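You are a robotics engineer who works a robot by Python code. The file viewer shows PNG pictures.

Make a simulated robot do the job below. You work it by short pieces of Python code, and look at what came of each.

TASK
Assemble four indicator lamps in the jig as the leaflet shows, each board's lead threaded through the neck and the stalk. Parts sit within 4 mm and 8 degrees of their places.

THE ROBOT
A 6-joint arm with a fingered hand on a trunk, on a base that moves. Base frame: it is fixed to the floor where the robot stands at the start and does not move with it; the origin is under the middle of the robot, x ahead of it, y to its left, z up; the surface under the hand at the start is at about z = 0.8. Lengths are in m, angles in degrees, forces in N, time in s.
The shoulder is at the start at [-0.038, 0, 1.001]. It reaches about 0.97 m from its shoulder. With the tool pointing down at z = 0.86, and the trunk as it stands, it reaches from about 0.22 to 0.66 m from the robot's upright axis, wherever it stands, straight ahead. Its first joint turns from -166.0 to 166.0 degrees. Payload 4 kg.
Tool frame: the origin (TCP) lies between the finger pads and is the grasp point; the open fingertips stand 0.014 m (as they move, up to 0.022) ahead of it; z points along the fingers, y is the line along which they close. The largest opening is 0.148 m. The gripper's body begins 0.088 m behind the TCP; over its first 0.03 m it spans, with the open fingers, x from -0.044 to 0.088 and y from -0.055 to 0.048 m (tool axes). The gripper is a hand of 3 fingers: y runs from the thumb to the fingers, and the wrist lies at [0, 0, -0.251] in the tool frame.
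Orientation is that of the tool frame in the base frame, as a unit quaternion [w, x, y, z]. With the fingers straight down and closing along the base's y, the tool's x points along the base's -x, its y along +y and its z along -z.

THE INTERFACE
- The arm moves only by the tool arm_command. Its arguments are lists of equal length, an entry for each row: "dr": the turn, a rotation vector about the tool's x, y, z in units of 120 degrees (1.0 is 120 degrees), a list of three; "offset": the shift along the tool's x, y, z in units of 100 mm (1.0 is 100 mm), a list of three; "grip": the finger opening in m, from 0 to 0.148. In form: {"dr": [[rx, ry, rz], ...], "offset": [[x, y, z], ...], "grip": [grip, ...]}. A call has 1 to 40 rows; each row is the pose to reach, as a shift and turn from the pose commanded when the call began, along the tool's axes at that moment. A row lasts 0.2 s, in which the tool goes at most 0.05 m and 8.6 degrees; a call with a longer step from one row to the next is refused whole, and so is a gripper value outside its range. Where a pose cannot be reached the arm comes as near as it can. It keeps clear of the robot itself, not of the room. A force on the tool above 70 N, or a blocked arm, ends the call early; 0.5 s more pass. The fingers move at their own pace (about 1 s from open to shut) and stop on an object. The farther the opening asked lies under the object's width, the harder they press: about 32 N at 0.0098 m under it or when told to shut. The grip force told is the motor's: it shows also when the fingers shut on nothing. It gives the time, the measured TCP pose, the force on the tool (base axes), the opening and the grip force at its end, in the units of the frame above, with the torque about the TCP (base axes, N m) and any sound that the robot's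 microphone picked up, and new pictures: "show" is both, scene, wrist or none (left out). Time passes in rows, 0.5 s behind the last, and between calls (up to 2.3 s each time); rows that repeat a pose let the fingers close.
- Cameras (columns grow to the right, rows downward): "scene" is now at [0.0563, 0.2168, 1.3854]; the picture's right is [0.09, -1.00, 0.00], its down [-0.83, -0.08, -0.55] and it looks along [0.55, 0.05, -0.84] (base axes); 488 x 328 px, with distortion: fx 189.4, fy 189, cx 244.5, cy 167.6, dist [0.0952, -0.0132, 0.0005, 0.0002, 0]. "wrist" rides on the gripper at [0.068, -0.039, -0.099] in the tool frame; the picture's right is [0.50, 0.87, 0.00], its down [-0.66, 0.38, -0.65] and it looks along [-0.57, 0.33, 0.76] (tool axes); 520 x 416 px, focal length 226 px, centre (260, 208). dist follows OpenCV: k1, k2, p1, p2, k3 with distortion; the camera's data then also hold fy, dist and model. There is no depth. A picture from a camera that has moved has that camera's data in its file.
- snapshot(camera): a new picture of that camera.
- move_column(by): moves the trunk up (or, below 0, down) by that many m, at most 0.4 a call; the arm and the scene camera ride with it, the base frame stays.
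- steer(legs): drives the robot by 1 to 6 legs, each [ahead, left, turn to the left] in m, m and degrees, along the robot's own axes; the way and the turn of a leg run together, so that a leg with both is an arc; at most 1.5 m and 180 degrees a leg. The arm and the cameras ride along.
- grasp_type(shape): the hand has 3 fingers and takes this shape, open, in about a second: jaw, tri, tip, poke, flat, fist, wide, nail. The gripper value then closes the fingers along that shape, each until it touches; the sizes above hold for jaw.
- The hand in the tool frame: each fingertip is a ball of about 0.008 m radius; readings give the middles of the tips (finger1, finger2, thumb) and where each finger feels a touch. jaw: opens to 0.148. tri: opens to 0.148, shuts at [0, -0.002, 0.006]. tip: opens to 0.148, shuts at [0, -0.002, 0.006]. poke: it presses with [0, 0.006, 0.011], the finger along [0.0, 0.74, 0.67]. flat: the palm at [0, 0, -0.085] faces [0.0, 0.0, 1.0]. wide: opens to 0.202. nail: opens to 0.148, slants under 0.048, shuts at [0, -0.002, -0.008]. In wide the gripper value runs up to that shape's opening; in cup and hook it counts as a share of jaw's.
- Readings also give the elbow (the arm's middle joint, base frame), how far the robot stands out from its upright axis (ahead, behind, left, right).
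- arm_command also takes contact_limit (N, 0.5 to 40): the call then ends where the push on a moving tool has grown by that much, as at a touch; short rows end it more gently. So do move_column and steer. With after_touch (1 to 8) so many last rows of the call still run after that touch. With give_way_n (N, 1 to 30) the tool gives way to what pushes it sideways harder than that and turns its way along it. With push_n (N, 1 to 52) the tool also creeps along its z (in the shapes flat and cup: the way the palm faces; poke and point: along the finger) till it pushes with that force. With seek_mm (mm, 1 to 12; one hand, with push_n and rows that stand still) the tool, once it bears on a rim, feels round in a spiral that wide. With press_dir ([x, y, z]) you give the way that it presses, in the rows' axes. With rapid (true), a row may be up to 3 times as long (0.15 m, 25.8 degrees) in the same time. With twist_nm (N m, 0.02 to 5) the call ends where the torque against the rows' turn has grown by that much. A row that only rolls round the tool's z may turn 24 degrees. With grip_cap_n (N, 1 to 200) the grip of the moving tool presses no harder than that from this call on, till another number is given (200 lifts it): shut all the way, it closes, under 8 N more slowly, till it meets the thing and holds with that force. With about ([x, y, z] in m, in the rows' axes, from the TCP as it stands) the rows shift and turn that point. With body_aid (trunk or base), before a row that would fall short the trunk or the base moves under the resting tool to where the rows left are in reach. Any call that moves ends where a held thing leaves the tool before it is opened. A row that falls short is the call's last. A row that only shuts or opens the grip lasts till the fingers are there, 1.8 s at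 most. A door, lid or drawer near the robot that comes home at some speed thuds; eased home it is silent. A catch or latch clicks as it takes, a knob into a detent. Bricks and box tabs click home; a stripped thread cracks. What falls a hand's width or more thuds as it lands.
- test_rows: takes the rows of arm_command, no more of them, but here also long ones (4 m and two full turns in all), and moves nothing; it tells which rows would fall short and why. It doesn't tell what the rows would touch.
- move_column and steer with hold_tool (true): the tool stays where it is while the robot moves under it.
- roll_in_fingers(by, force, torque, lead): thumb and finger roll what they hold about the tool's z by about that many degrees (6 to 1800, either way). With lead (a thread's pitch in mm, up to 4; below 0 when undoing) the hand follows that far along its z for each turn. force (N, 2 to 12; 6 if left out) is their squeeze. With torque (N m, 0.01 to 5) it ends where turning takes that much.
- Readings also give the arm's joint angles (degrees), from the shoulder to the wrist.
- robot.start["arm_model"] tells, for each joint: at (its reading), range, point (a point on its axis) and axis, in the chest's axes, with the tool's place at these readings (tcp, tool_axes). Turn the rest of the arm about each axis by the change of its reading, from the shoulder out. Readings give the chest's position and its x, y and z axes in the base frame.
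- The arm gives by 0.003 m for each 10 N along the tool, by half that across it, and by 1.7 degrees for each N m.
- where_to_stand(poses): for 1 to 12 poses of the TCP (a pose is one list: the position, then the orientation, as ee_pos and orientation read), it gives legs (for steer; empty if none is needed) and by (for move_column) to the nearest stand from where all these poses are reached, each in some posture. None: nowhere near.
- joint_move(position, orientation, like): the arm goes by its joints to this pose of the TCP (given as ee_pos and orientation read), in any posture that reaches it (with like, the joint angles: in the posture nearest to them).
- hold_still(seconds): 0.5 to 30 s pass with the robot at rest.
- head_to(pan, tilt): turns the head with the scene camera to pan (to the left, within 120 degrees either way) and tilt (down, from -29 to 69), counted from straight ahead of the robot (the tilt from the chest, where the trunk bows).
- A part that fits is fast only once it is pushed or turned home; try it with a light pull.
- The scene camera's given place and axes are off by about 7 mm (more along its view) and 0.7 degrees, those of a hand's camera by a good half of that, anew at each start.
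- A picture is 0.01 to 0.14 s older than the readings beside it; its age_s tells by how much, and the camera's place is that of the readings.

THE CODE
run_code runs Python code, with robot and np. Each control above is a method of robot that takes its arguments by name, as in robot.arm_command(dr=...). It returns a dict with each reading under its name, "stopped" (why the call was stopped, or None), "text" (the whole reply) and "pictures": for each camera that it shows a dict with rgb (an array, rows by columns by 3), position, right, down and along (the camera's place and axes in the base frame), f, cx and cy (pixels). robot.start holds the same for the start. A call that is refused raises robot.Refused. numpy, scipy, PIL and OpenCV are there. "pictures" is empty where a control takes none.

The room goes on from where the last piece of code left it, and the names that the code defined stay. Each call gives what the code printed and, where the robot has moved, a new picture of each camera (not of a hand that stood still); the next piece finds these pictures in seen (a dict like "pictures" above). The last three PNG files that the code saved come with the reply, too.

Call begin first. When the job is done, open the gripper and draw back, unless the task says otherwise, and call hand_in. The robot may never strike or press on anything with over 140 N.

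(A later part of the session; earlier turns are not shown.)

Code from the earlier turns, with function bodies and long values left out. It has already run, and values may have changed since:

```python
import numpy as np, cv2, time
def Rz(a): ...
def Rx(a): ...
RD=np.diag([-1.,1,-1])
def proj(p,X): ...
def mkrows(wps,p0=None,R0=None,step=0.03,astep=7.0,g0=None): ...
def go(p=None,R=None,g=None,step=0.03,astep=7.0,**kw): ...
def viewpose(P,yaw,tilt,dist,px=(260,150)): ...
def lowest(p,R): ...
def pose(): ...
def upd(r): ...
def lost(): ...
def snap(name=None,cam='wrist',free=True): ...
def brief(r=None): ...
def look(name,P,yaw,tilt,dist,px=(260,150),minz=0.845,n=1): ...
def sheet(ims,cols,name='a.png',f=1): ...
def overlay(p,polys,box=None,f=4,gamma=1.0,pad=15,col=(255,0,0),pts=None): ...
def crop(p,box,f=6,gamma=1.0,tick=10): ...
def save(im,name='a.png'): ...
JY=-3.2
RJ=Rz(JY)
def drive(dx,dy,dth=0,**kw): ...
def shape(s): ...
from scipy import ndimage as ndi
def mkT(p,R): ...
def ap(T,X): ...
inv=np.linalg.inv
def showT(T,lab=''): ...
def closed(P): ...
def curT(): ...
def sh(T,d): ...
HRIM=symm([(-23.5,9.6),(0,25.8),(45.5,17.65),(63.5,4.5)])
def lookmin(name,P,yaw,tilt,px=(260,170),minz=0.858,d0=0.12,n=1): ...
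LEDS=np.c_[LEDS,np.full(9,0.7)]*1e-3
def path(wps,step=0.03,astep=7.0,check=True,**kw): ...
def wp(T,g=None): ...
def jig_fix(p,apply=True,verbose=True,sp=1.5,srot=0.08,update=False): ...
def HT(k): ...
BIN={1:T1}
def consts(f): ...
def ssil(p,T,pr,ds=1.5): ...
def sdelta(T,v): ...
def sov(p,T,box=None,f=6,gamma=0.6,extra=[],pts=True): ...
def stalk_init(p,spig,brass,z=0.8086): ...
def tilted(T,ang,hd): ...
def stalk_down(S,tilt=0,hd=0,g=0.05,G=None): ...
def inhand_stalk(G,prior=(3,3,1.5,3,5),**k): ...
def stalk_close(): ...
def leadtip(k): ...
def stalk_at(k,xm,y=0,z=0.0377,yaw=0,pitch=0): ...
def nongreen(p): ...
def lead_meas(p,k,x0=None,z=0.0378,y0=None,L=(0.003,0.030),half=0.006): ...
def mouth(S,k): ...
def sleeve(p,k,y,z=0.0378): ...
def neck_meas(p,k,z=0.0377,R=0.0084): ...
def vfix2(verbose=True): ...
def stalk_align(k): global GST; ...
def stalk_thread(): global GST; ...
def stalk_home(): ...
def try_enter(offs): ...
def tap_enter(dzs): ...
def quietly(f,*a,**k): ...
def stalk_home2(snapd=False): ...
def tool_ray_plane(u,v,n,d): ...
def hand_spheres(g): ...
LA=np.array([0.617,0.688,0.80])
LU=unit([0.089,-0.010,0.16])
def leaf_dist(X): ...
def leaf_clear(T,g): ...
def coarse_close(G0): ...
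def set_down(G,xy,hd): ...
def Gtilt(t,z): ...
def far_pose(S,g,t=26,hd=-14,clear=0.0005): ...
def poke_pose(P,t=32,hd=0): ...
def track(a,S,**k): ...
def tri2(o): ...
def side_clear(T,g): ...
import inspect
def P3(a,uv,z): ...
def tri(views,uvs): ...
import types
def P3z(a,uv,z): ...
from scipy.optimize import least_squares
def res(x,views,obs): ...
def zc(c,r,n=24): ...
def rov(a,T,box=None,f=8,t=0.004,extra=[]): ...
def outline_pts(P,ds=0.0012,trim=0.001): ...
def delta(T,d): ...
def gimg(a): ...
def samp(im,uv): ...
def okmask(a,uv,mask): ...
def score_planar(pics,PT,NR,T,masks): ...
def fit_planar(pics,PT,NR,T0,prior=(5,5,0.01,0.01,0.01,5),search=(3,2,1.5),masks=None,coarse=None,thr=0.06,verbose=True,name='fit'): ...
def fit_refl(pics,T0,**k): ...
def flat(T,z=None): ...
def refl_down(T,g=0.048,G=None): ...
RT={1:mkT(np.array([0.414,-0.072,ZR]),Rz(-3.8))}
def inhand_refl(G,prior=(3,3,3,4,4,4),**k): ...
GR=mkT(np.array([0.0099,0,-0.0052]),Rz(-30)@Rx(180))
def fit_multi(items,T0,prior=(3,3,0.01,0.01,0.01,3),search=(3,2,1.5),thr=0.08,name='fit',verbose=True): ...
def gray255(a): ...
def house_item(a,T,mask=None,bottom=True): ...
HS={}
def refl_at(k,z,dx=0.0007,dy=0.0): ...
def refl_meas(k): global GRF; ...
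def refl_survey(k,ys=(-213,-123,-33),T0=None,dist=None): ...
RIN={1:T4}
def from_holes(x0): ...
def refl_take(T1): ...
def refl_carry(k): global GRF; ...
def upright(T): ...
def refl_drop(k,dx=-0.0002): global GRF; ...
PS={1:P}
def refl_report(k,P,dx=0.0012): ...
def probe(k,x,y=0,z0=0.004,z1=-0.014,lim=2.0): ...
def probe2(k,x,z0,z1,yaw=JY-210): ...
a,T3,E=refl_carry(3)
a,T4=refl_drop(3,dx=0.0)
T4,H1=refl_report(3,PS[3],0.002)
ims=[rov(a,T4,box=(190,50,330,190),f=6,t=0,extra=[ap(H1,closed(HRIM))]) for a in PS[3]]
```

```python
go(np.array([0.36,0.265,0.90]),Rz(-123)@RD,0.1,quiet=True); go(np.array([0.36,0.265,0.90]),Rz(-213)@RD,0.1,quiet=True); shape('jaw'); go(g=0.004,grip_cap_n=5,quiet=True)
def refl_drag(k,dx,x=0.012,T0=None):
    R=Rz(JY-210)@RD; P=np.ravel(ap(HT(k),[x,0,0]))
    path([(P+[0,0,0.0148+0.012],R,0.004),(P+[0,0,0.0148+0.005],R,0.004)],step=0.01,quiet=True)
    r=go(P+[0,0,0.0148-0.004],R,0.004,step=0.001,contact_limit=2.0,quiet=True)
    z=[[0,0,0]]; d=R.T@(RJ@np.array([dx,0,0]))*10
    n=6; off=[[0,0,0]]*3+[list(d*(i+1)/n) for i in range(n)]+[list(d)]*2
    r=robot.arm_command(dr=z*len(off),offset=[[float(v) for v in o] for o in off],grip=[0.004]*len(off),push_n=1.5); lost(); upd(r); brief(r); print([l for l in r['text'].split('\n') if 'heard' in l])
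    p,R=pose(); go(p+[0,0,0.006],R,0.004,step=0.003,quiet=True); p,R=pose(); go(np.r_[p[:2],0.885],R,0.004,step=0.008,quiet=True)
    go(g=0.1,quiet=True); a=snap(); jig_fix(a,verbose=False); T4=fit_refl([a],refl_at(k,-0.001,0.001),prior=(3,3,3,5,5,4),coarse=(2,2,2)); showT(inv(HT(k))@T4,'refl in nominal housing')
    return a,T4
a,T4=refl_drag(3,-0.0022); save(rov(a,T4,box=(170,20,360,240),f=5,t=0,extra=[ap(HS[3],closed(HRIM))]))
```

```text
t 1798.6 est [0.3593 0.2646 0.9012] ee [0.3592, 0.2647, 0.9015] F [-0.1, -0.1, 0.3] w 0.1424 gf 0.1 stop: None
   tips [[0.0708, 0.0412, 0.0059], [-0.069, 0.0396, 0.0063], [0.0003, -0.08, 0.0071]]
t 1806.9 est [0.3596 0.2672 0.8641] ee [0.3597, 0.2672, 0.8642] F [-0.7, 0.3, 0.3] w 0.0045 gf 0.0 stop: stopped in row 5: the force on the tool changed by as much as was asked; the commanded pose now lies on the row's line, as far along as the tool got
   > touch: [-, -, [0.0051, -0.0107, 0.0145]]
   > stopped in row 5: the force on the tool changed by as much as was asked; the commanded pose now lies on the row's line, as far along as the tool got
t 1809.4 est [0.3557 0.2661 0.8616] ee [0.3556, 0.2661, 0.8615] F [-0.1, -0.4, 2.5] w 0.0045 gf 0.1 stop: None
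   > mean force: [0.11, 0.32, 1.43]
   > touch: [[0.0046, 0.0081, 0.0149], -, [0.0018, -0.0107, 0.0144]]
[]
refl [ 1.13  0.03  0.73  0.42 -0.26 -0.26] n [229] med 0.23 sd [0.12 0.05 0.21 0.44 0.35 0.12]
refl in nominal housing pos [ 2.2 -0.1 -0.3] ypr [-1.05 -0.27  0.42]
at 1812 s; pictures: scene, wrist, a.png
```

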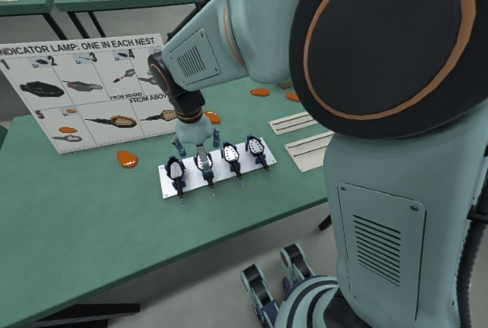

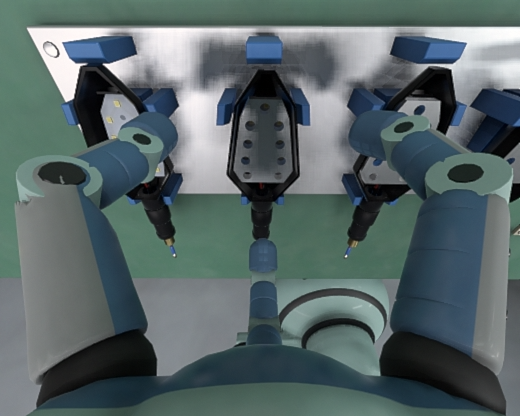

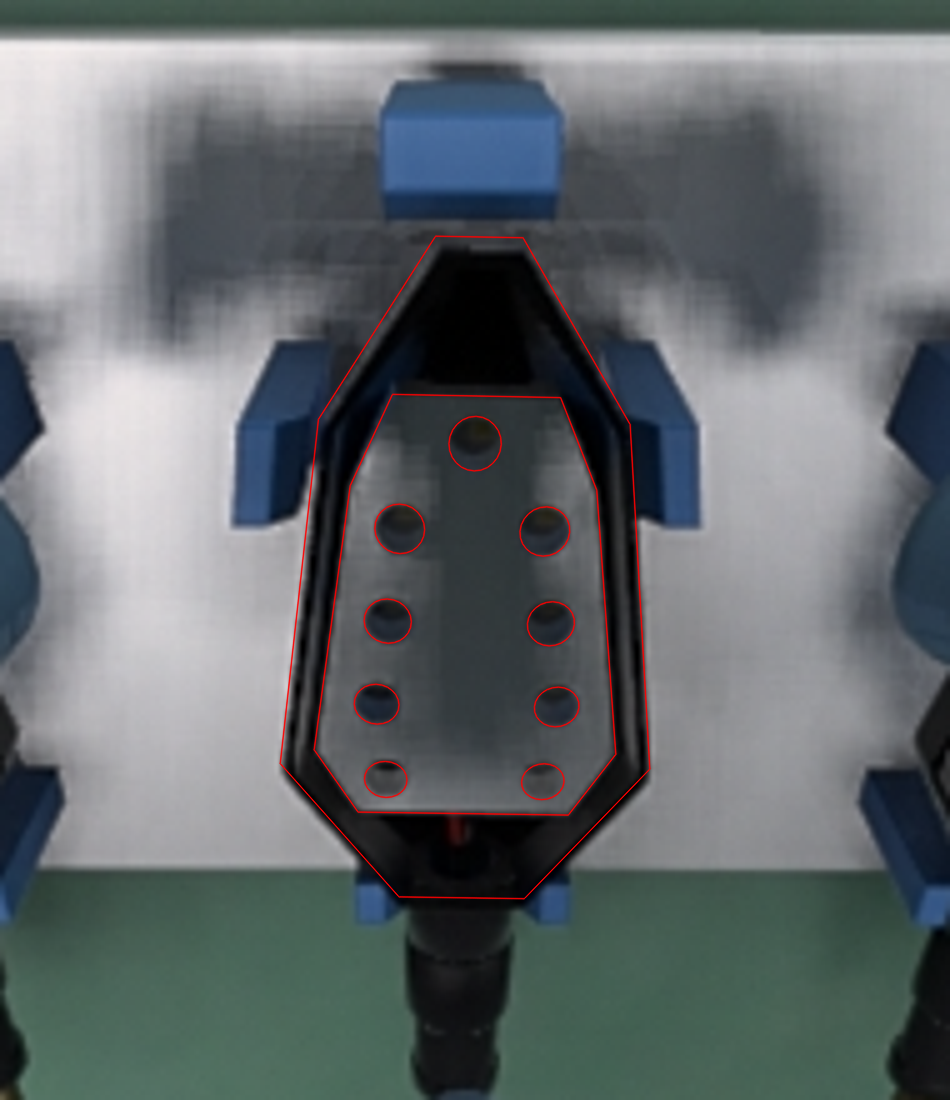

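```python
PS[3]=refl_survey(3,ys=(-213,-123)); T4,H1=refl_report(3,PS[3],0.002); RIN[3]=T4
ims=[rov(a,T4,box=(190,50,330,190),f=5,t=0,extra=[ap(H1,closed(HRIM))]) for a in PS[3]]
go(np.array([0.41,-0.05,0.90]),Rz(-213)@RD,0.1,quiet=True); shape('nail')
print(robot.test_rows(**mkrows([wp(sh(RT[4]@GR,(0,0,0.06)),0.048),wp(RT[4]@GR,0.048)],step=0.05,astep=8.5))['text'][:200])
sheet(ims,2)
```

```text
rs dist 0.15
rs dist 0.15
  single view pos [ 1.8 -0.1 -0.6] ypr [-1.11 -0.32  0.43]
  single view pos [ 1.2  0.2 -1.4] ypr [-0.72 -0.81  0.64]
refl [-0.71  0.11  0.42  0.23  0.82 -0.33] n [230, 233] med 0.26 sd [0.03 0.04 0.09 0.29 0.24 0.1 ]
refl in nominal housing pos [ 1.3 -0.1 -1.6] ypr [-1.12  0.82  0.23]
house [-1.15 -0.23  0.42  0.    0.   -1.17] n [119, 74] med 0.13 sd [0.07 0.04 0.08 0.01 0.01 0.1 ]
refl in fitted housing pos [ 2.5  0.2 -2. ] ypr [0.05 0.82 0.23]
t 1821.2 est [ 0.4079 -0.051   0.8994] ee [0.4075, -0.0509, 0.8995] F [-0.8, -1.0, 0.2] w 0.1425 gf 0.1 stop: None
   tips [[0.0704, 0.0399, 0.0057], [-0.0706, 0.0404, 0.0062], [0.0005, -0.0795, 0.0062]]
every row is in reach
fingertips at the last pose, as now bent (base frame): [[0.455, -0.337, 0.807], [0.338, -0.258, 0.807], [0.462, -0.196, 0.806]]
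at 1821 s; pictures: scene, wrist, a.png
```

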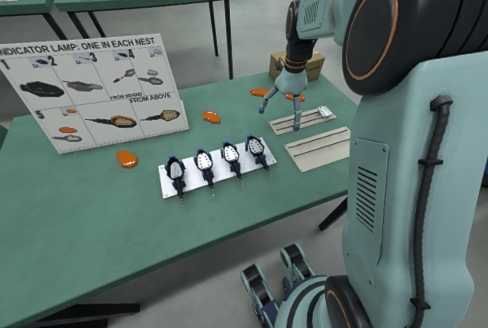

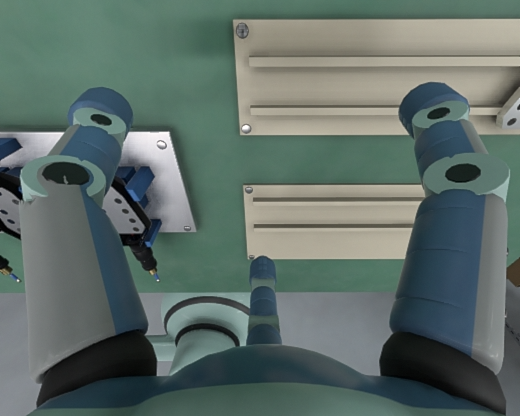

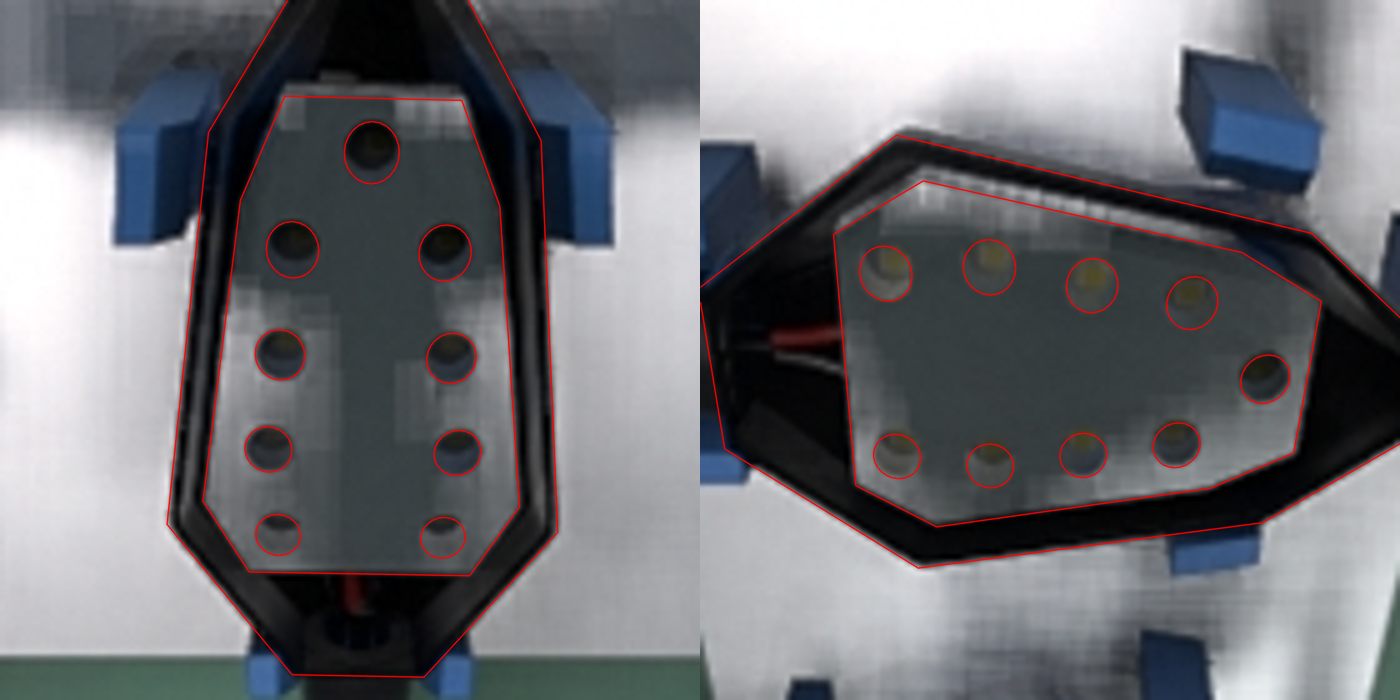

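```python
Gs=mkT(np.array([0.0099,0.0,-0.0025]),Rz(-30)@Rx(180))
a,T2=refl_down(RT[4],G=Gs)
a,T3,GRF=refl_take(flat(T2@mkT(np.array([0.0099,0,0]),np.eye(3)))@mkT(np.array([-0.0099,0,0]),np.eye(3)))
a,T3,E=refl_carry(4)
save(rov(a,T3,box=(170,40,360,260),f=5,t=0,extra=[ap(HS[4],closed(HRIM)),ap(BIN[4],zc(LEDS[8],0.0015))]))
```

```text
refl [-1.35 -0.2  -0.78  0.    0.   -0.1 ] n [243] med 0.25 sd [0.07 0.05 0.14 0.01 0.01 0.12]
refl pos [ 406.6 -262.6  815.4] ypr [-3.31  0.    0.  ]
refl [-0.41 -0.42  0.23  0.    0.   -0.04] n [244] med 0.24 sd [0.09 0.05 0.11 0.01 0.01 0.11]
tool in refl pos [10.8  0.3  3.5] ypr [-29.91   0.03 179.99]
refl [ 0.76  0.15 -0.2   0.54  0.45 -0.11] n [238] med 0.24 sd [0.1  0.04 0.12 0.27 0.22 0.1 ]
tool in refl pos [ 9.2 -0.1 -1.9] ypr [-29.76  -0.69 179.73]
None None
t 1828.6 est [ 0.4172 -0.2636  0.8101] ee [0.4189, -0.264, 0.8098] F [-0.3, -0.3, -0.4] w 0.0483 gf 0.0 stop: None
refl [-0.03 -0.21  1.02  0.56  0.07  0.29] n [222] med 0.25 sd [0.11 0.05 0.12 0.25 0.2  0.11]
 pos [10.4  0.1 -6.5] ypr [-30.43  -0.42 179.47]
t 1829.7 est [ 0.4173 -0.2635  0.8099] ee [0.4187, -0.264, 0.8101] F [0.4, 0.4, -0.3] w 0.0376 gf 4.5 stop: None
   > mean force: [0.06, 0.1, -0.15]
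   > touch: [[0.0194, 0.0081, -0.0094], [-0.0169, 0.0109, -0.0083], [0.0017, -0.0204, -0.009]]
refl [ 0.33  0.63  1.28 -0.74  1.21 -0.33] n [197] med 0.24 sd [0.12 0.04 0.14 0.24 0.23 0.1 ]
   tool in refl pos [10.2 -0.4 -7.6] ypr [ -30.12   -1.1  -179.28]
refl [-0.01 -0.19 -0.17  0.56  0.23  0.15] n [198] med 0.26 sd [0.13 0.05 0.14 0.25 0.25 0.11]
   tool in refl pos [10.2 -0.3 -7.4] ypr [ -30.27   -1.59 -179.65]
[[0.0188, 0.0078, -0.0081], [-0.0166, 0.0098, -0.0088], [0.0016, -0.0207, -0.0086]]
refl [-0.25  0.24 -0.25 -0.56 -0.54 -0.19] n [198] med 0.28 sd [0.15 0.05 0.16 0.25 0.28 0.11]
   tool in refl pos [10.4 -0.4 -7.2] ypr [ -30.08   -0.83 -179.44]
[[0.0185, 0.0079, -0.0084], [-0.0167, 0.01, -0.0076], [0.0026, -0.0209, -0.0078]]
Traceback (most recent call last):
  File "code266", line 4, in <module>
    a,T3,E=refl_carry(4)
           ~~~~~~~~~~^^^
  File "code252", line 7, in refl_carry
    path(wps,step=0.016,quiet=True); snap(); settle(1)
    ~~~~^^^^^^^^^^^^^^^^^^^^^^^^^^^
  File "code51", line 5, in path
    t=robot.test_rows(**mkrows(wps,step=step,astep=astep))['text']
      ~~~~~~~~~~~~~~~^^^^^^^^^^^^^^^^^^^^^^^^^^^^^^^^^^^^^
Refused: dr must be a list of 1 to 40 entries
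at 1832 s; pictures: scene, wrist
```

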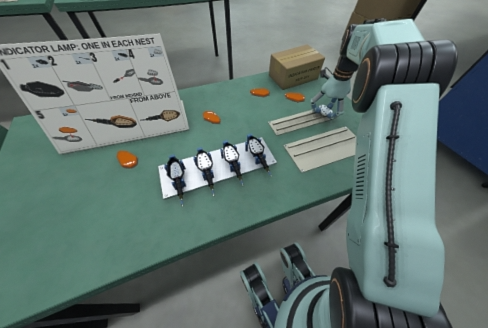

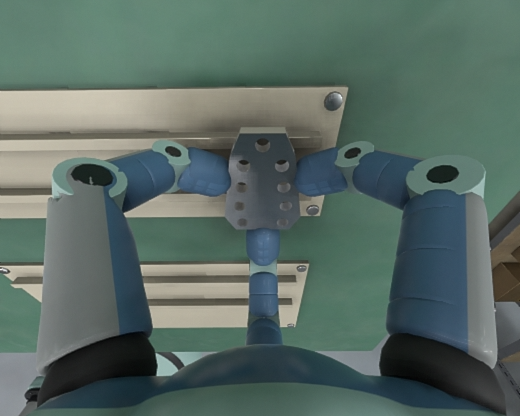

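```python
p,R=pose(); path([(np.r_[p[:2],0.828],R,0),(np.array([0.425,-0.07,0.835]),R,0)],step=0.016,quiet=True)
a,T3,E=refl_carry(4)
save(rov(a,T3,box=(170,40,360,260),f=5,t=0,extra=[ap(HS[4],closed(HRIM)),ap(BIN[4],zc(LEDS[8],0.0015))]))
```

```text
refl [ 0.12 -0.3  -0.4   0.26  0.02  0.61] n [147] med 0.23 sd [0.18 0.05 0.19 0.25 0.31 0.14]
   tool in refl pos [10.3 -0.3 -6.8] ypr [ -30.69   -0.99 -179.64]
jig_fix [-0.32 -0.68  1.75  0.   -0.    0.  ] n 275 med 0.22 sd [0.06 0.09 0.21]
refl in housing pos [-0.4  0.1 11.7] ypr [ 0.05 -0.51  0.17]
at 1845 s; pictures: scene, wrist, a.png
```

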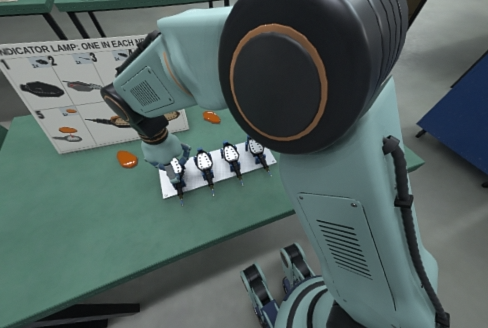

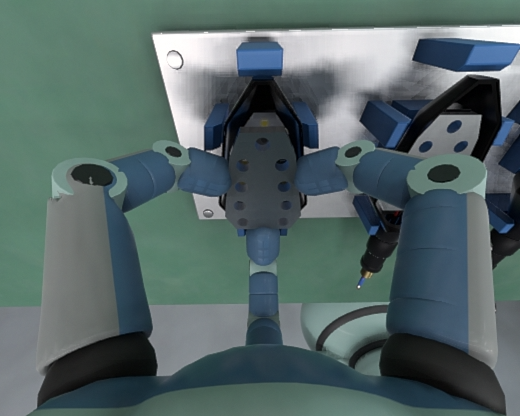

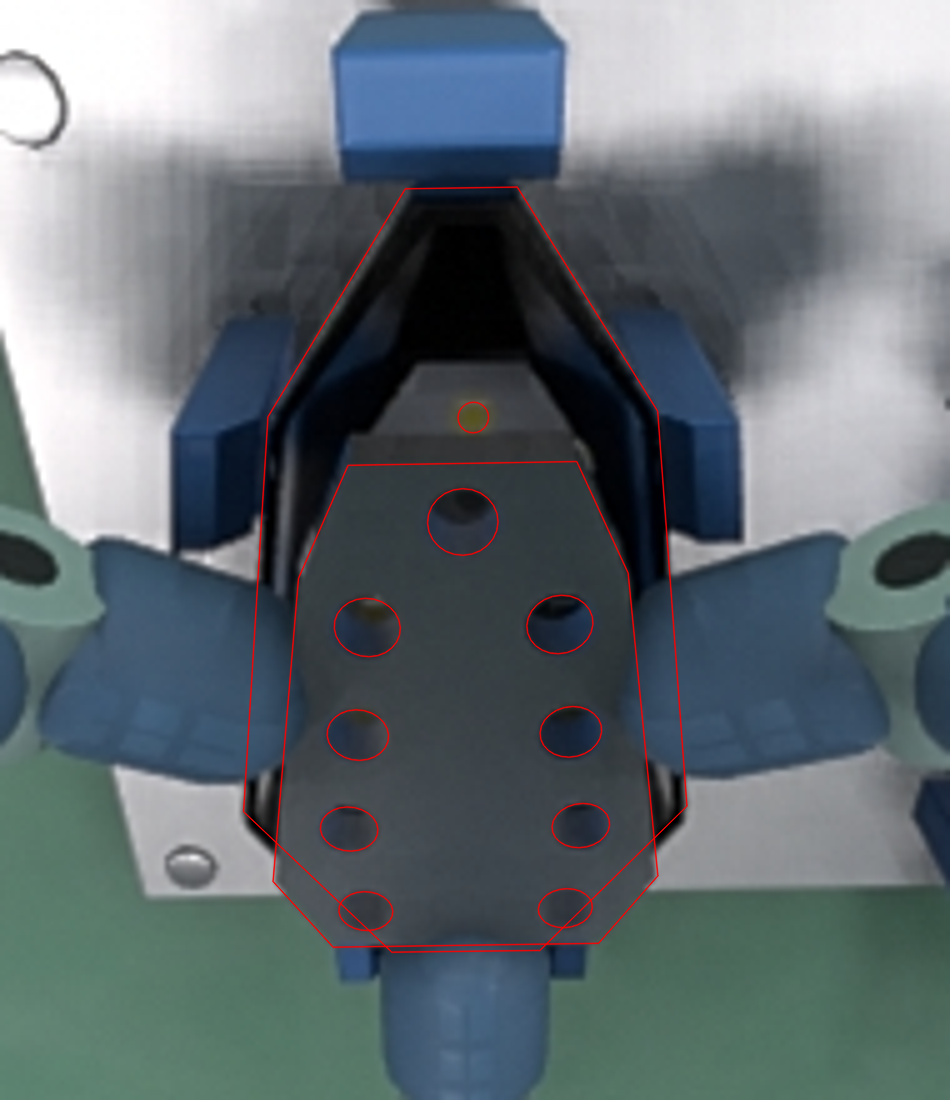

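```python
a,T4=refl_drop(4,dx=-0.0009)
im=rov(a,T4,box=(170,40,360,260),f=4,t=0,extra=[ap(HS[4],closed(HRIM))])
PS[4]=refl_survey(4,ys=(-213,-123)); T4,H1=refl_report(4,PS[4],0.001); RIN[4]=T4
sheet([im]+[rov(a,T4,box=(190,50,330,190),f=5,t=0,extra=[ap(H1,closed(HRIM))]) for a in PS[4][1:]],2)
```

```text
refl in housing pos [-0.   0.6 12. ] ypr [ 0.8   0.2  -0.62]
refl in housing pos [-0.9 -0.9 10.8] ypr [-0.47 -0.38  0.21]
t 1847.1 est [0.3598 0.3559 0.8491] ee [0.3598, 0.3559, 0.8491] F [0.0, 0.4, 0.5] w 0.0378 gf 5.2 stop: stopped in row 1: the force on the tool changed by as much as was asked; the commanded pose now lies on the row's line, as far along as the tool got
   > touch: [[0.02, 0.0074, -0.0091], [-0.0167, 0.0088, -0.0073], [0.0014, -0.0219, -0.0085]]
   > stopped in row 1: the force on the tool changed by as much as was asked; the commanded pose now lies on the row's line, as far along as the tool got
refl in housing pos [-1.5  0.1 10.8] ypr [-0.31  0.27  0.08]
refl in housing pos [-0.5 -0.2 10.7] ypr [-0.21 -0.31 -0.15]
tool z 0.8507125301661995 [0.3601, 0.3552, 0.8505] [[0.0181, 0.0076, -0.0099], [-0.0175, 0.0085, -0.0085], [0.0027, -0.0221, -0.008]]
[]
refl [-0.15  0.62  0.93 -0.12 -0.33 -0.67] n [194] med 0.2 sd [0.11 0.06 0.15 0.31 0.22 0.12]
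DROPPED: refl in housing pos [ 0.9  0.6 -1.1] ypr [-0.67 -0.33 -0.12]
rs dist 0.15
rs dist 0.15
  single view pos [ 1.8  0.1 -0.4] ypr [-0.85 -0.91  0.5 ]
  single view pos [ 1.3  0.8 -1. ] ypr [-1.17 -0.56  0.1 ]
refl [-0.94  0.73  0.55  0.11  0.55 -0.68] n [234, 219] med 0.26 sd [0.03 0.04 0.09 0.28 0.22 0.09]
refl in nominal housing pos [ 1.3  0.2 -1.4] ypr [-0.95  0.55  0.11]
house [-0.03 -0.32  0.77  0.   -0.   -0.64] n [117, 75] med 0.14 sd [0.08 0.04 0.08 0.01 0.01 0.1 ]
refl in fitted housing pos [ 1.4  0.5 -2.2] ypr [-0.31  0.55  0.11]
at 1856 s; pictures: scene, wrist, a.png
```

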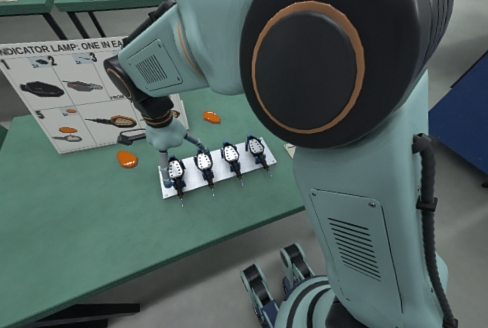

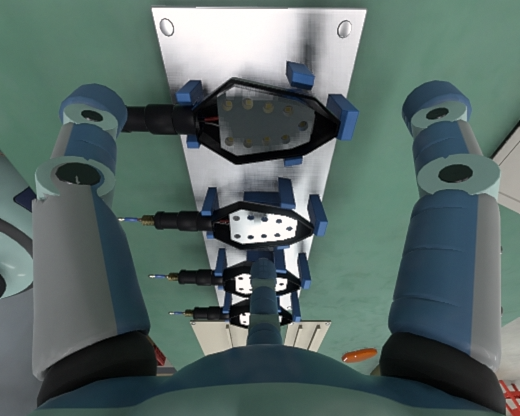

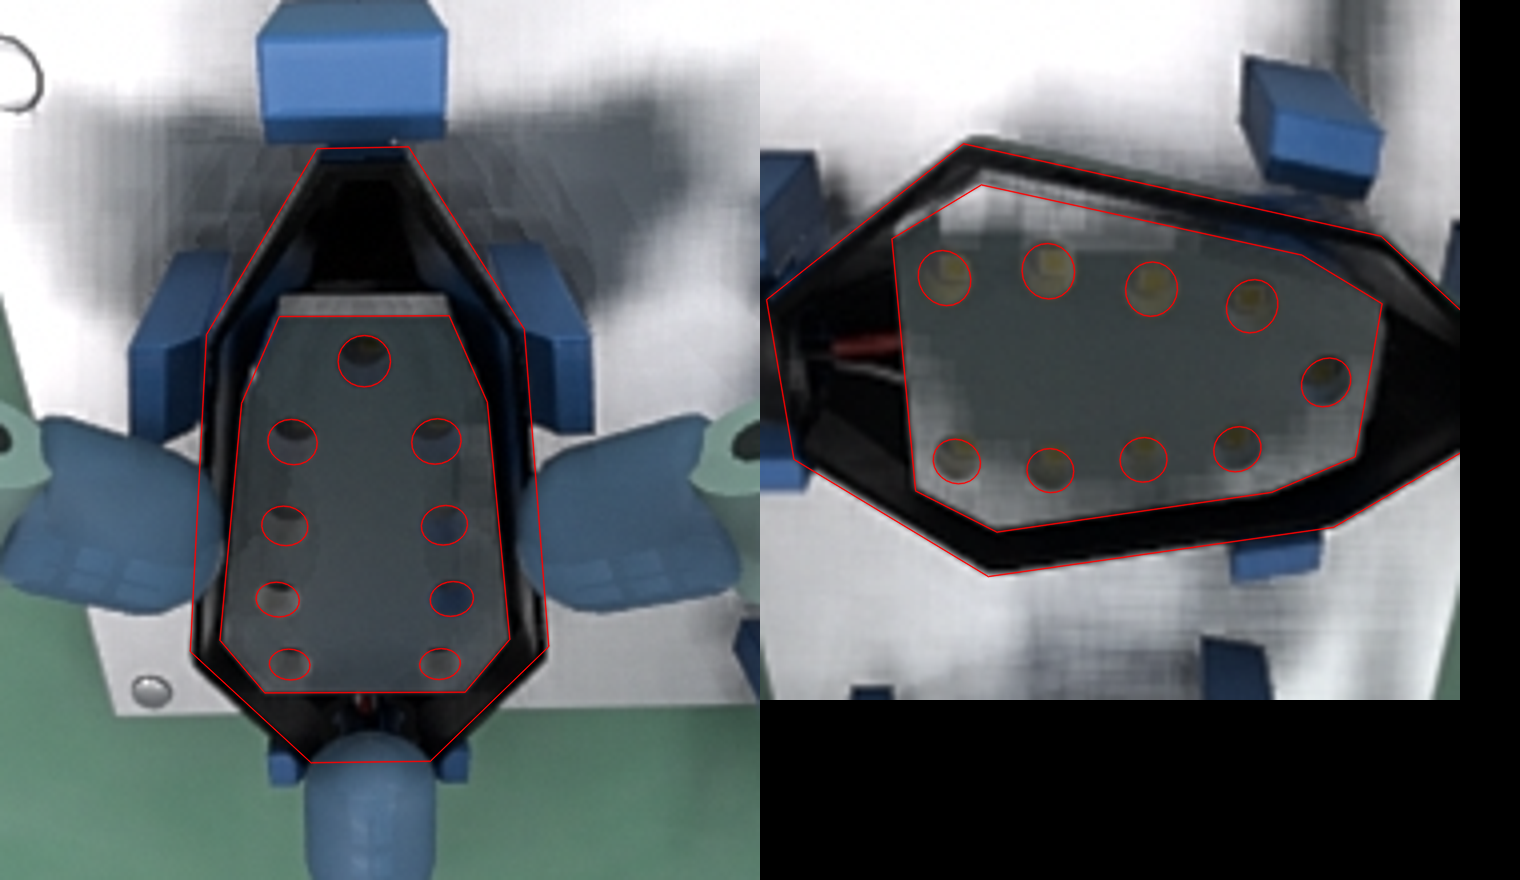

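```python
go(np.array([0.36,0.20,0.93]),Rz(-123)@RD,0.148,quiet=True); shape('jaw')
drive(0.125,-0.055)
LV={}
C=np.array([0.60,0.17,0.806])
LV['a']=lookmin('la',C,-60,0,(260,130),minz=0.85,n=1)
save(crop(LV['a'],(160,40,360,220),f=6))
```

```text
t 1858.0 est [0.3599 0.2002 0.9294] ee [0.3596, 0.2008, 0.9288] F [0.3, 0.5, 0.1] w 0.148 gf 0.0 stop: None
   tips [[0.072, 0.0414, 0.0069], [-0.0716, 0.0406, 0.0065], [0.0007, -0.082, 0.005]]
t 1859.9 est [0.4855 0.1454 0.9283] ee [0.4858, 0.145, 0.9277] F [-0.1, 0.5, 0.5] w 0.148 gf 0.0 stop: None
   base [0.0348, 0.0647, 0.4]
la dist 0.171
at 1863 s; pictures: scene, wrist, a.png
```

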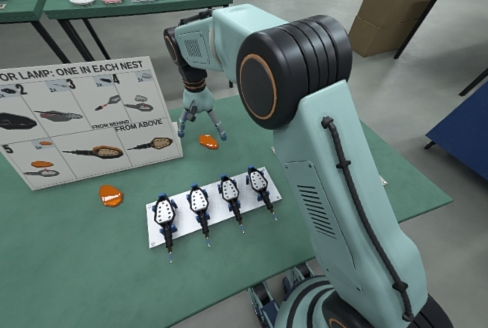

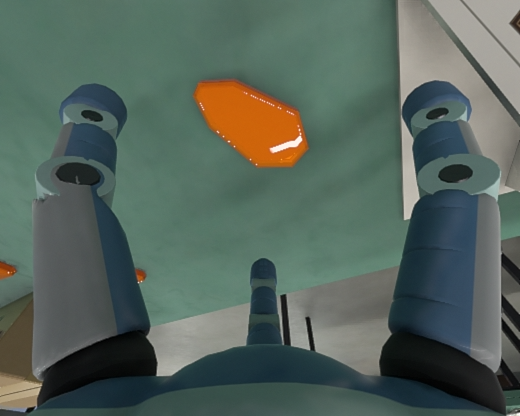

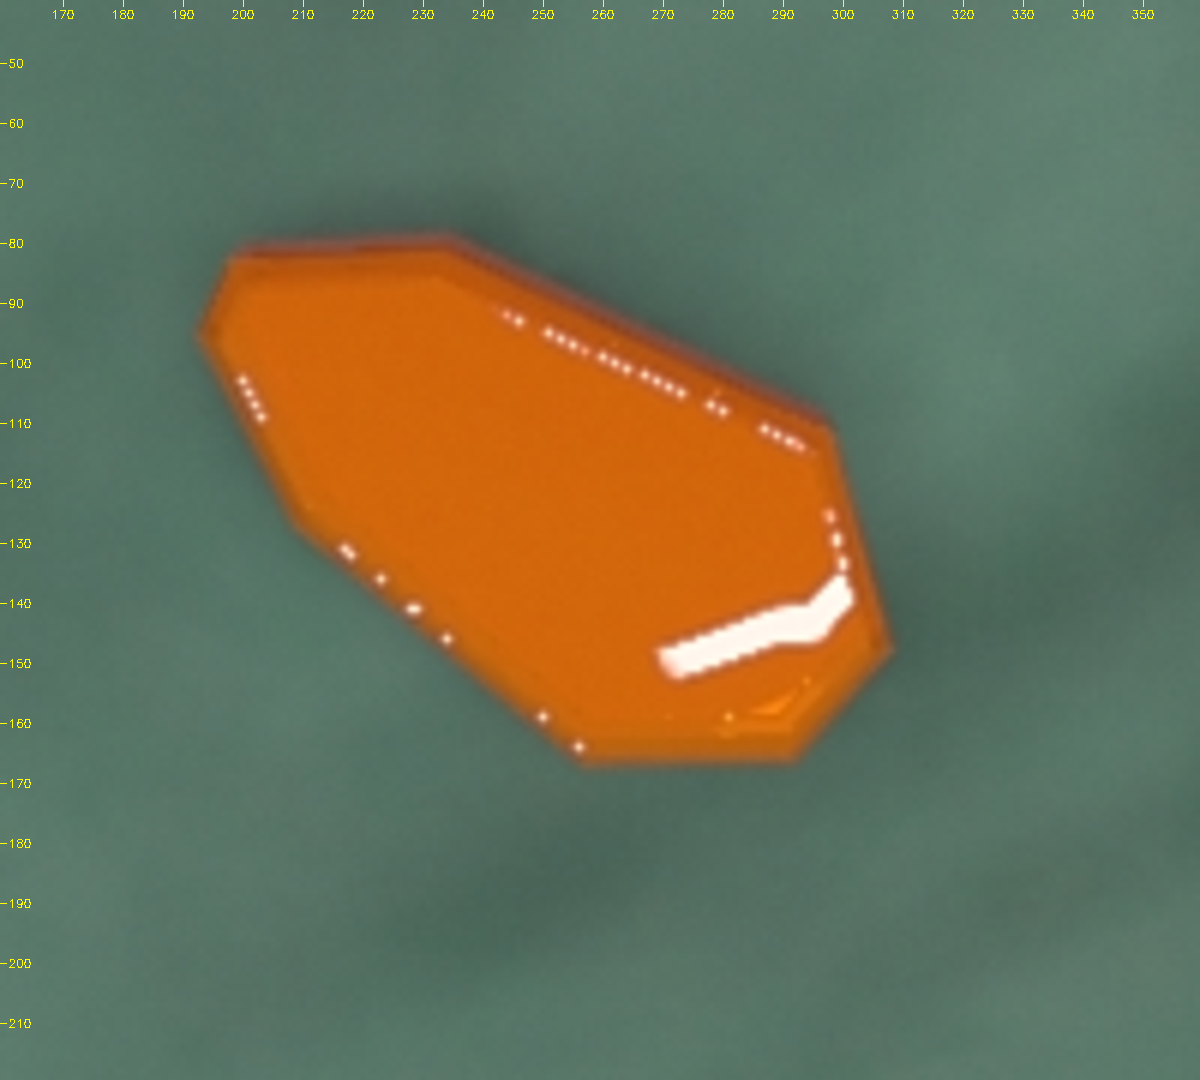

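```python
a=LV['a']; print(leaf_clear(curT(),0.148)); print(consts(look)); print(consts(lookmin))
cs=[(198.5,82),(234.5,80.5),(297.5,110.5),(308.5,147.5),(292,166),(257,167.3),(209.5,127.5),(192.5,95)]
print((np.array([P3z(a,u,0.806) for u in cs])*1e3).round(1))
```

```text
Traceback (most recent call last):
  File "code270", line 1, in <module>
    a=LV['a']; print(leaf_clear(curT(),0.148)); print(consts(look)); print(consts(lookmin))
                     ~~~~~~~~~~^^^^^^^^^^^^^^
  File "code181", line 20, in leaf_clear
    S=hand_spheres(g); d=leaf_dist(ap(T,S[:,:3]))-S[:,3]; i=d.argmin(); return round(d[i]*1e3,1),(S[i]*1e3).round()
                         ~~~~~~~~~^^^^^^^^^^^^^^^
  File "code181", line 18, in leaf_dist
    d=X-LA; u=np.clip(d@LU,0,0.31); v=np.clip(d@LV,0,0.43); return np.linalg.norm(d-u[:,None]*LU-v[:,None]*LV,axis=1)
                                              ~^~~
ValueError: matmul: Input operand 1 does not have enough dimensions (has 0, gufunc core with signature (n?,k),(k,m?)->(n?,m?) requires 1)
at 1863 s; pictures: none, as the robot has not moved
```

```python
LENSV=LV; print(LA,LU)
LV=np.array([0.617-0.565,0.688-0.269,0]); LV/=np.linalg.norm(LV); print(LV,LV@LU)
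mine=['RV','RT','HS','HP','HN','PS','LX','op','on','hp','hn','th','cn','delta','samp','flat','upright','probe','zc','res','keep','GR','ZR','RIN','SURV','gimg','okmask','rov','Gs','H1','H3','RPT','RNR','P','C','b','m','users','tri','P3','RFL','LV','gray255']
import dis
for n,f in list(globals().items()):
    if isinstance(f,types.FunctionType) and f.__code__.co_filename.startswith('code'):
        num=int(f.__code__.co_filename[4:])
        if num<203:
            def gl(c):
                s={i.argval for i in dis.get_instructions(c) if i.opname=='LOAD_GLOBAL'}
                for k in c.co_consts:
                    if isinstance(k,types.CodeType): s|=gl(k)
                return s
            u=gl(f.__code__)&set(mine)
            if u: print(n,num,u)
print(leaf_clear(curT(),0.148)); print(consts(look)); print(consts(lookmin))
a=LENSV['a']
cs=[(198.5,82),(234.5,80.5),(297.5,110.5),(308.5,147.5),(292,166),(257,167.3),(209.5,127.5),(192.5,95)]
print((np.array([P3z(a,u,0.806) for u in cs])*1e3).round(1))
```

```text
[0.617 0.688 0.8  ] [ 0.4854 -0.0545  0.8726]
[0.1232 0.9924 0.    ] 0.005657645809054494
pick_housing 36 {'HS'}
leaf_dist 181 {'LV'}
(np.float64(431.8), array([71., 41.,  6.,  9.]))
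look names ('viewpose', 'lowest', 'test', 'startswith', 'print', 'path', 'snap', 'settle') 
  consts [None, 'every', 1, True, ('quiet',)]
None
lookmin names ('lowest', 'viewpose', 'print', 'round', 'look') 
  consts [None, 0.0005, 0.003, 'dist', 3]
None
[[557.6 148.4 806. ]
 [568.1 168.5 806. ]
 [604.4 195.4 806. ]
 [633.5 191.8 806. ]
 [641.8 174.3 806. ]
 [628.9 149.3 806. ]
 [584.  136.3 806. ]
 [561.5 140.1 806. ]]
at 1863 s; pictures: none, as the robot has not moved
```

```python
LV=-np.abs(LV); print(LV,leaf_clear(curT(),0.148)); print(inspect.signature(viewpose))
C=np.array([0.602,0.164,0.806])
def safe_look(name,P,yaw,tilt,px=(260,170),minz=0.83,d0=0.10):
    d=d0
    while True:
        vp=viewpose(P,yaw,tilt,d,px); 
        if lowest(*vp)>=minz: break
        d+=0.003
    T=mkT(*vp); c=leaf_clear(T,0.148)[0]; print(name,'dist',round(d,3),'clear',c,T[:3,3].round(3))
    return T,c
for y,t in ((-10,-20),(-30,-20),(20,-20),(40,-20),(60,-20),(-75,-20)):
    try: safe_look('x %d'%y,C,y,t)
    except Exception as e: print(e)
```

```text
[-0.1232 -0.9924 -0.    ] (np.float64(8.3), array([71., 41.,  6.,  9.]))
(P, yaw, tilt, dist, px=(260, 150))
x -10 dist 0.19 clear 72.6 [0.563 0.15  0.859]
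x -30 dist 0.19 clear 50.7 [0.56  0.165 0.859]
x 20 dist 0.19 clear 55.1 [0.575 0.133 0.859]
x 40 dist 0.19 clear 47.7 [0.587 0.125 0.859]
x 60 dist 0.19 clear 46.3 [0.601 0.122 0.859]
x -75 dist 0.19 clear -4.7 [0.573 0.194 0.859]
at 1863 s; pictures: none, as the robot has not moved
```

```python
p,R=pose(); go(p+[-0.03,-0.04,0.01],R,0.148,quiet=True); print(leaf_clear(curT(),0.148))
LENSV['b']=lookmin('lb',C,-10,-20,(260,170),minz=0.83,d0=0.10,n=1)
LENSV['c']=lookmin('lc',C,55,-20,(260,170),minz=0.83,d0=0.10,n=1)
sheet([crop(LENSV[k],(190,125,330,205),f=12) for k in 'bc'],1)
```

```text
(np.float64(46.4), array([71., 41.,  6.,  9.]))
lb dist 0.19
lc dist 0.19
at 1871 s; pictures: scene, wrist, a.png
```

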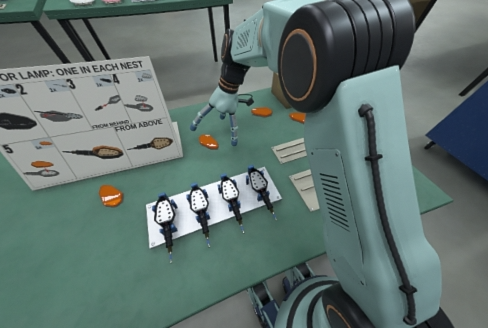

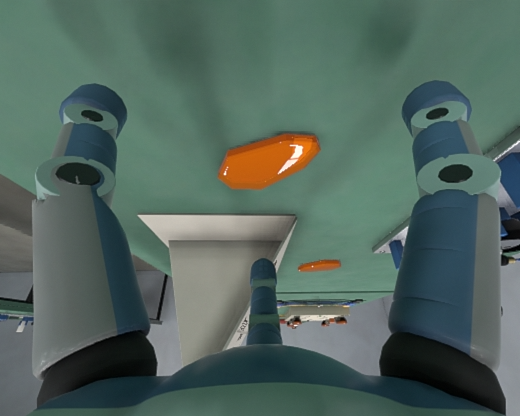

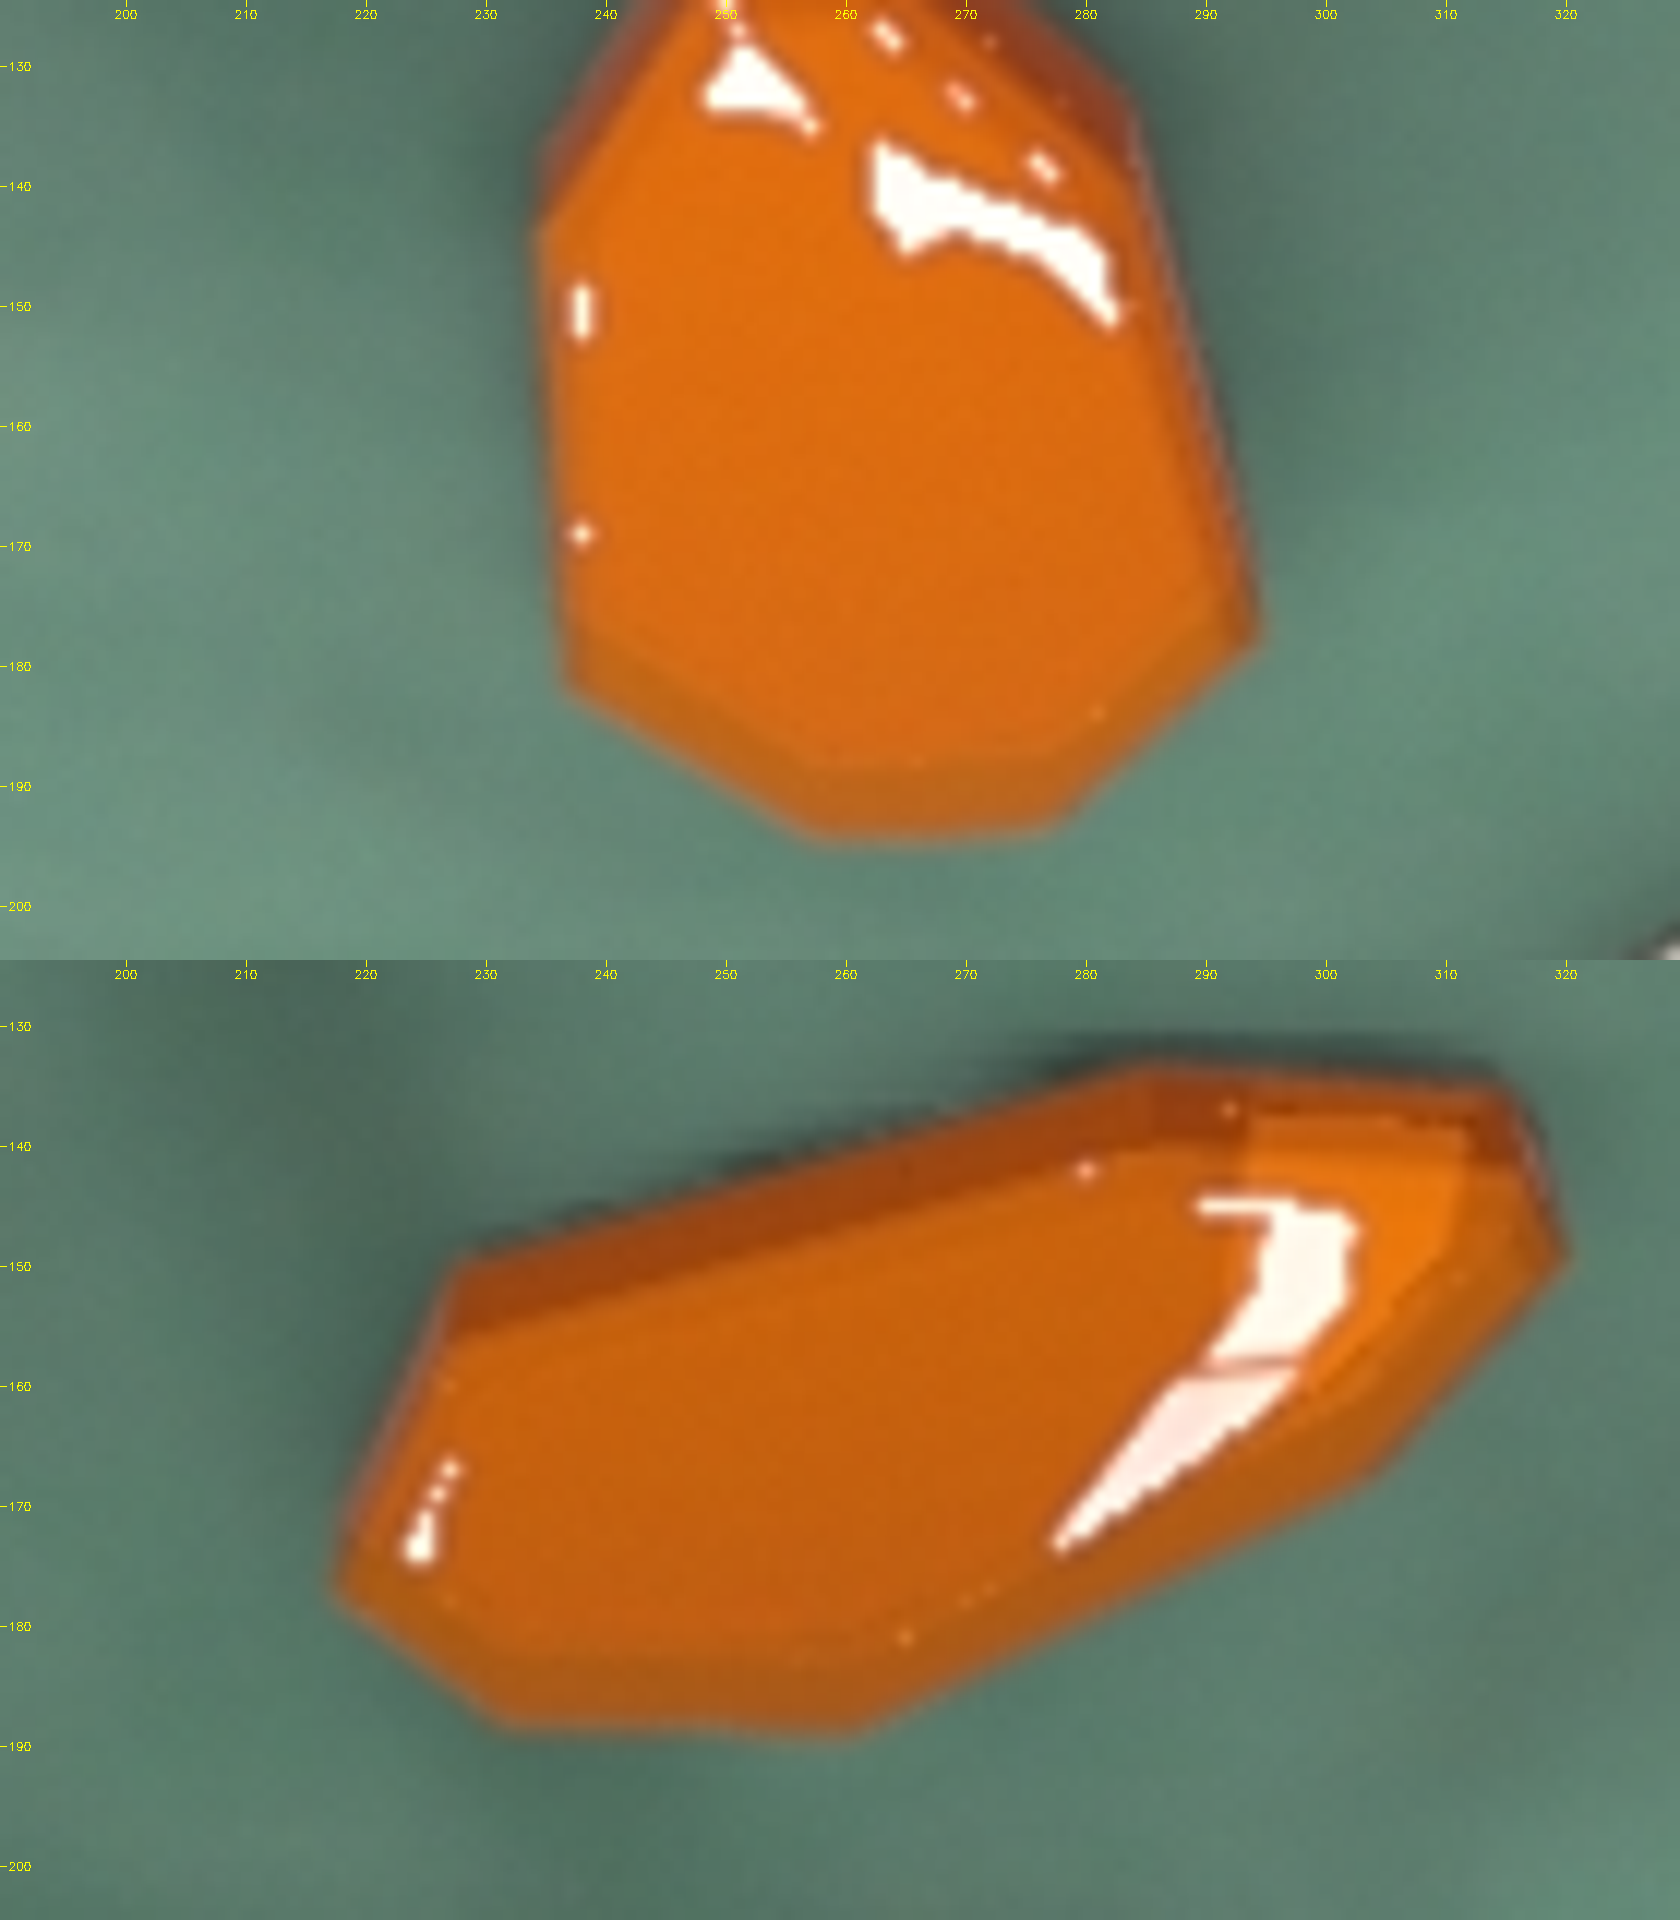

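```python
def orange(a):
    if 'org' not in a:
        r=a['rgb'].astype(np.float32); o=(r[...,0]-r[...,1]+25)/100
        o=np.where(r.min(2)>190,1,o)
        a['org']=cv2.GaussianBlur(np.clip(o,-0.2,1.2),(0,0),0.5)
    return a['org']
def lens_contour(a,c):
    r=a['rgb'].astype(np.float32); o=r[...,0]-r[...,1]
    m=ndi.binary_fill_holes(ndi.binary_closing(o>20,iterations=1)); lab,n=ndi.label(m); m=lab==lab[int(c[1]),int(c[0])]
    cs,_=cv2.findContours(m.astype(np.uint8),cv2.RETR_EXTERNAL,cv2.CHAIN_APPROX_NONE); P=max(cs,key=len)[:,0].astype(float)
    sm=ndi.gaussian_filter1d(P,2.5,axis=0,mode='wrap'); t=np.roll(sm,-1,0)-np.roll(sm,1,0); t/=np.linalg.norm(t,axis=1)[:,None]; n=np.c_[t[:,1],-t[:,0]]
    n*=np.sign(((sm-sm.mean(0))*n).sum(1))[:,None]
    ss=np.arange(-2.5,3.01,0.125); q=sm[:,None]+n[:,None]*ss[None,:,None]
    v=ndi.map_coordinates(cv2.GaussianBlur(o,(0,0),0.5),[q[...,1],q[...,0]],order=1); half=(v[:,2]+v[:,-1])/2
    j=np.argmax(v<half[:,None],1); return q[np.arange(len(j)),j]
from scipy.spatial import ConvexHull
def hull_dist(uv,Q):
    E=ConvexHull(uv).equations; return (Q@E[:,:2].T+E[:,2]).max(1)
def poly8(s): 
    x0,w0,w1,x2,w2,x3,w3=s; return np.array([(x0,-w0,0),(0,-w1,0),(x2,-w2,0),(x3,-w3,0),(x3,w3,0),(x2,w2,0),(0,w1,0),(x0,w0,0)])*1e-3
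CT={k:lens_contour(a,proj(a,C[None])[0]) for k,a in LENSV.items()}
def model(x):
    O=poly8(x[3:10]); return np.vstack([O+[0,0,x[10]*1e-3],O+[0,0,x[11]*1e-3]])
def f(x):
    T=mkT(np.array([x[0]*1e-3,x[1]*1e-3,0.8]),Rz(x[2])); M=ap(T,model(x))
    return np.concatenate([hull_dist(proj(LENSV[k],M),CT[k]) for k in CT])
x0=np.array([616.6,172.3,-153.5,-23.5,9.6,25.8,45.5,17.65,63.5,4.5,1,8])
s=least_squares(f,x0,loss='soft_l1',f_scale=0.3); print(s.x.round(2),np.median(np.abs(s.fun)).round(2)); xl=s.x
T=mkT(np.array([xl[0]*1e-3,xl[1]*1e-3,0.8]),Rz(xl[2])); O=poly8(xl[3:10])
ims=[]
for k,a in LENSV.items():
    c=proj(a,C[None])[0]; ims.append(overlay(a,[ap(T,closed(O)+[0,0,z*1e-3]) for z in xl[10:12]],box=(int(c[0]-65),int(c[1]-55),int(c[0]+65),int(c[1]+50)),f=7))
sheet(ims,2)
```

```text
[ 616.32  172.84 -153.33  -22.66    9.44   25.41   45.5    17.48   63.56    4.19    0.77    8.5 ] 0.17
at 1871 s; pictures: a.png
```

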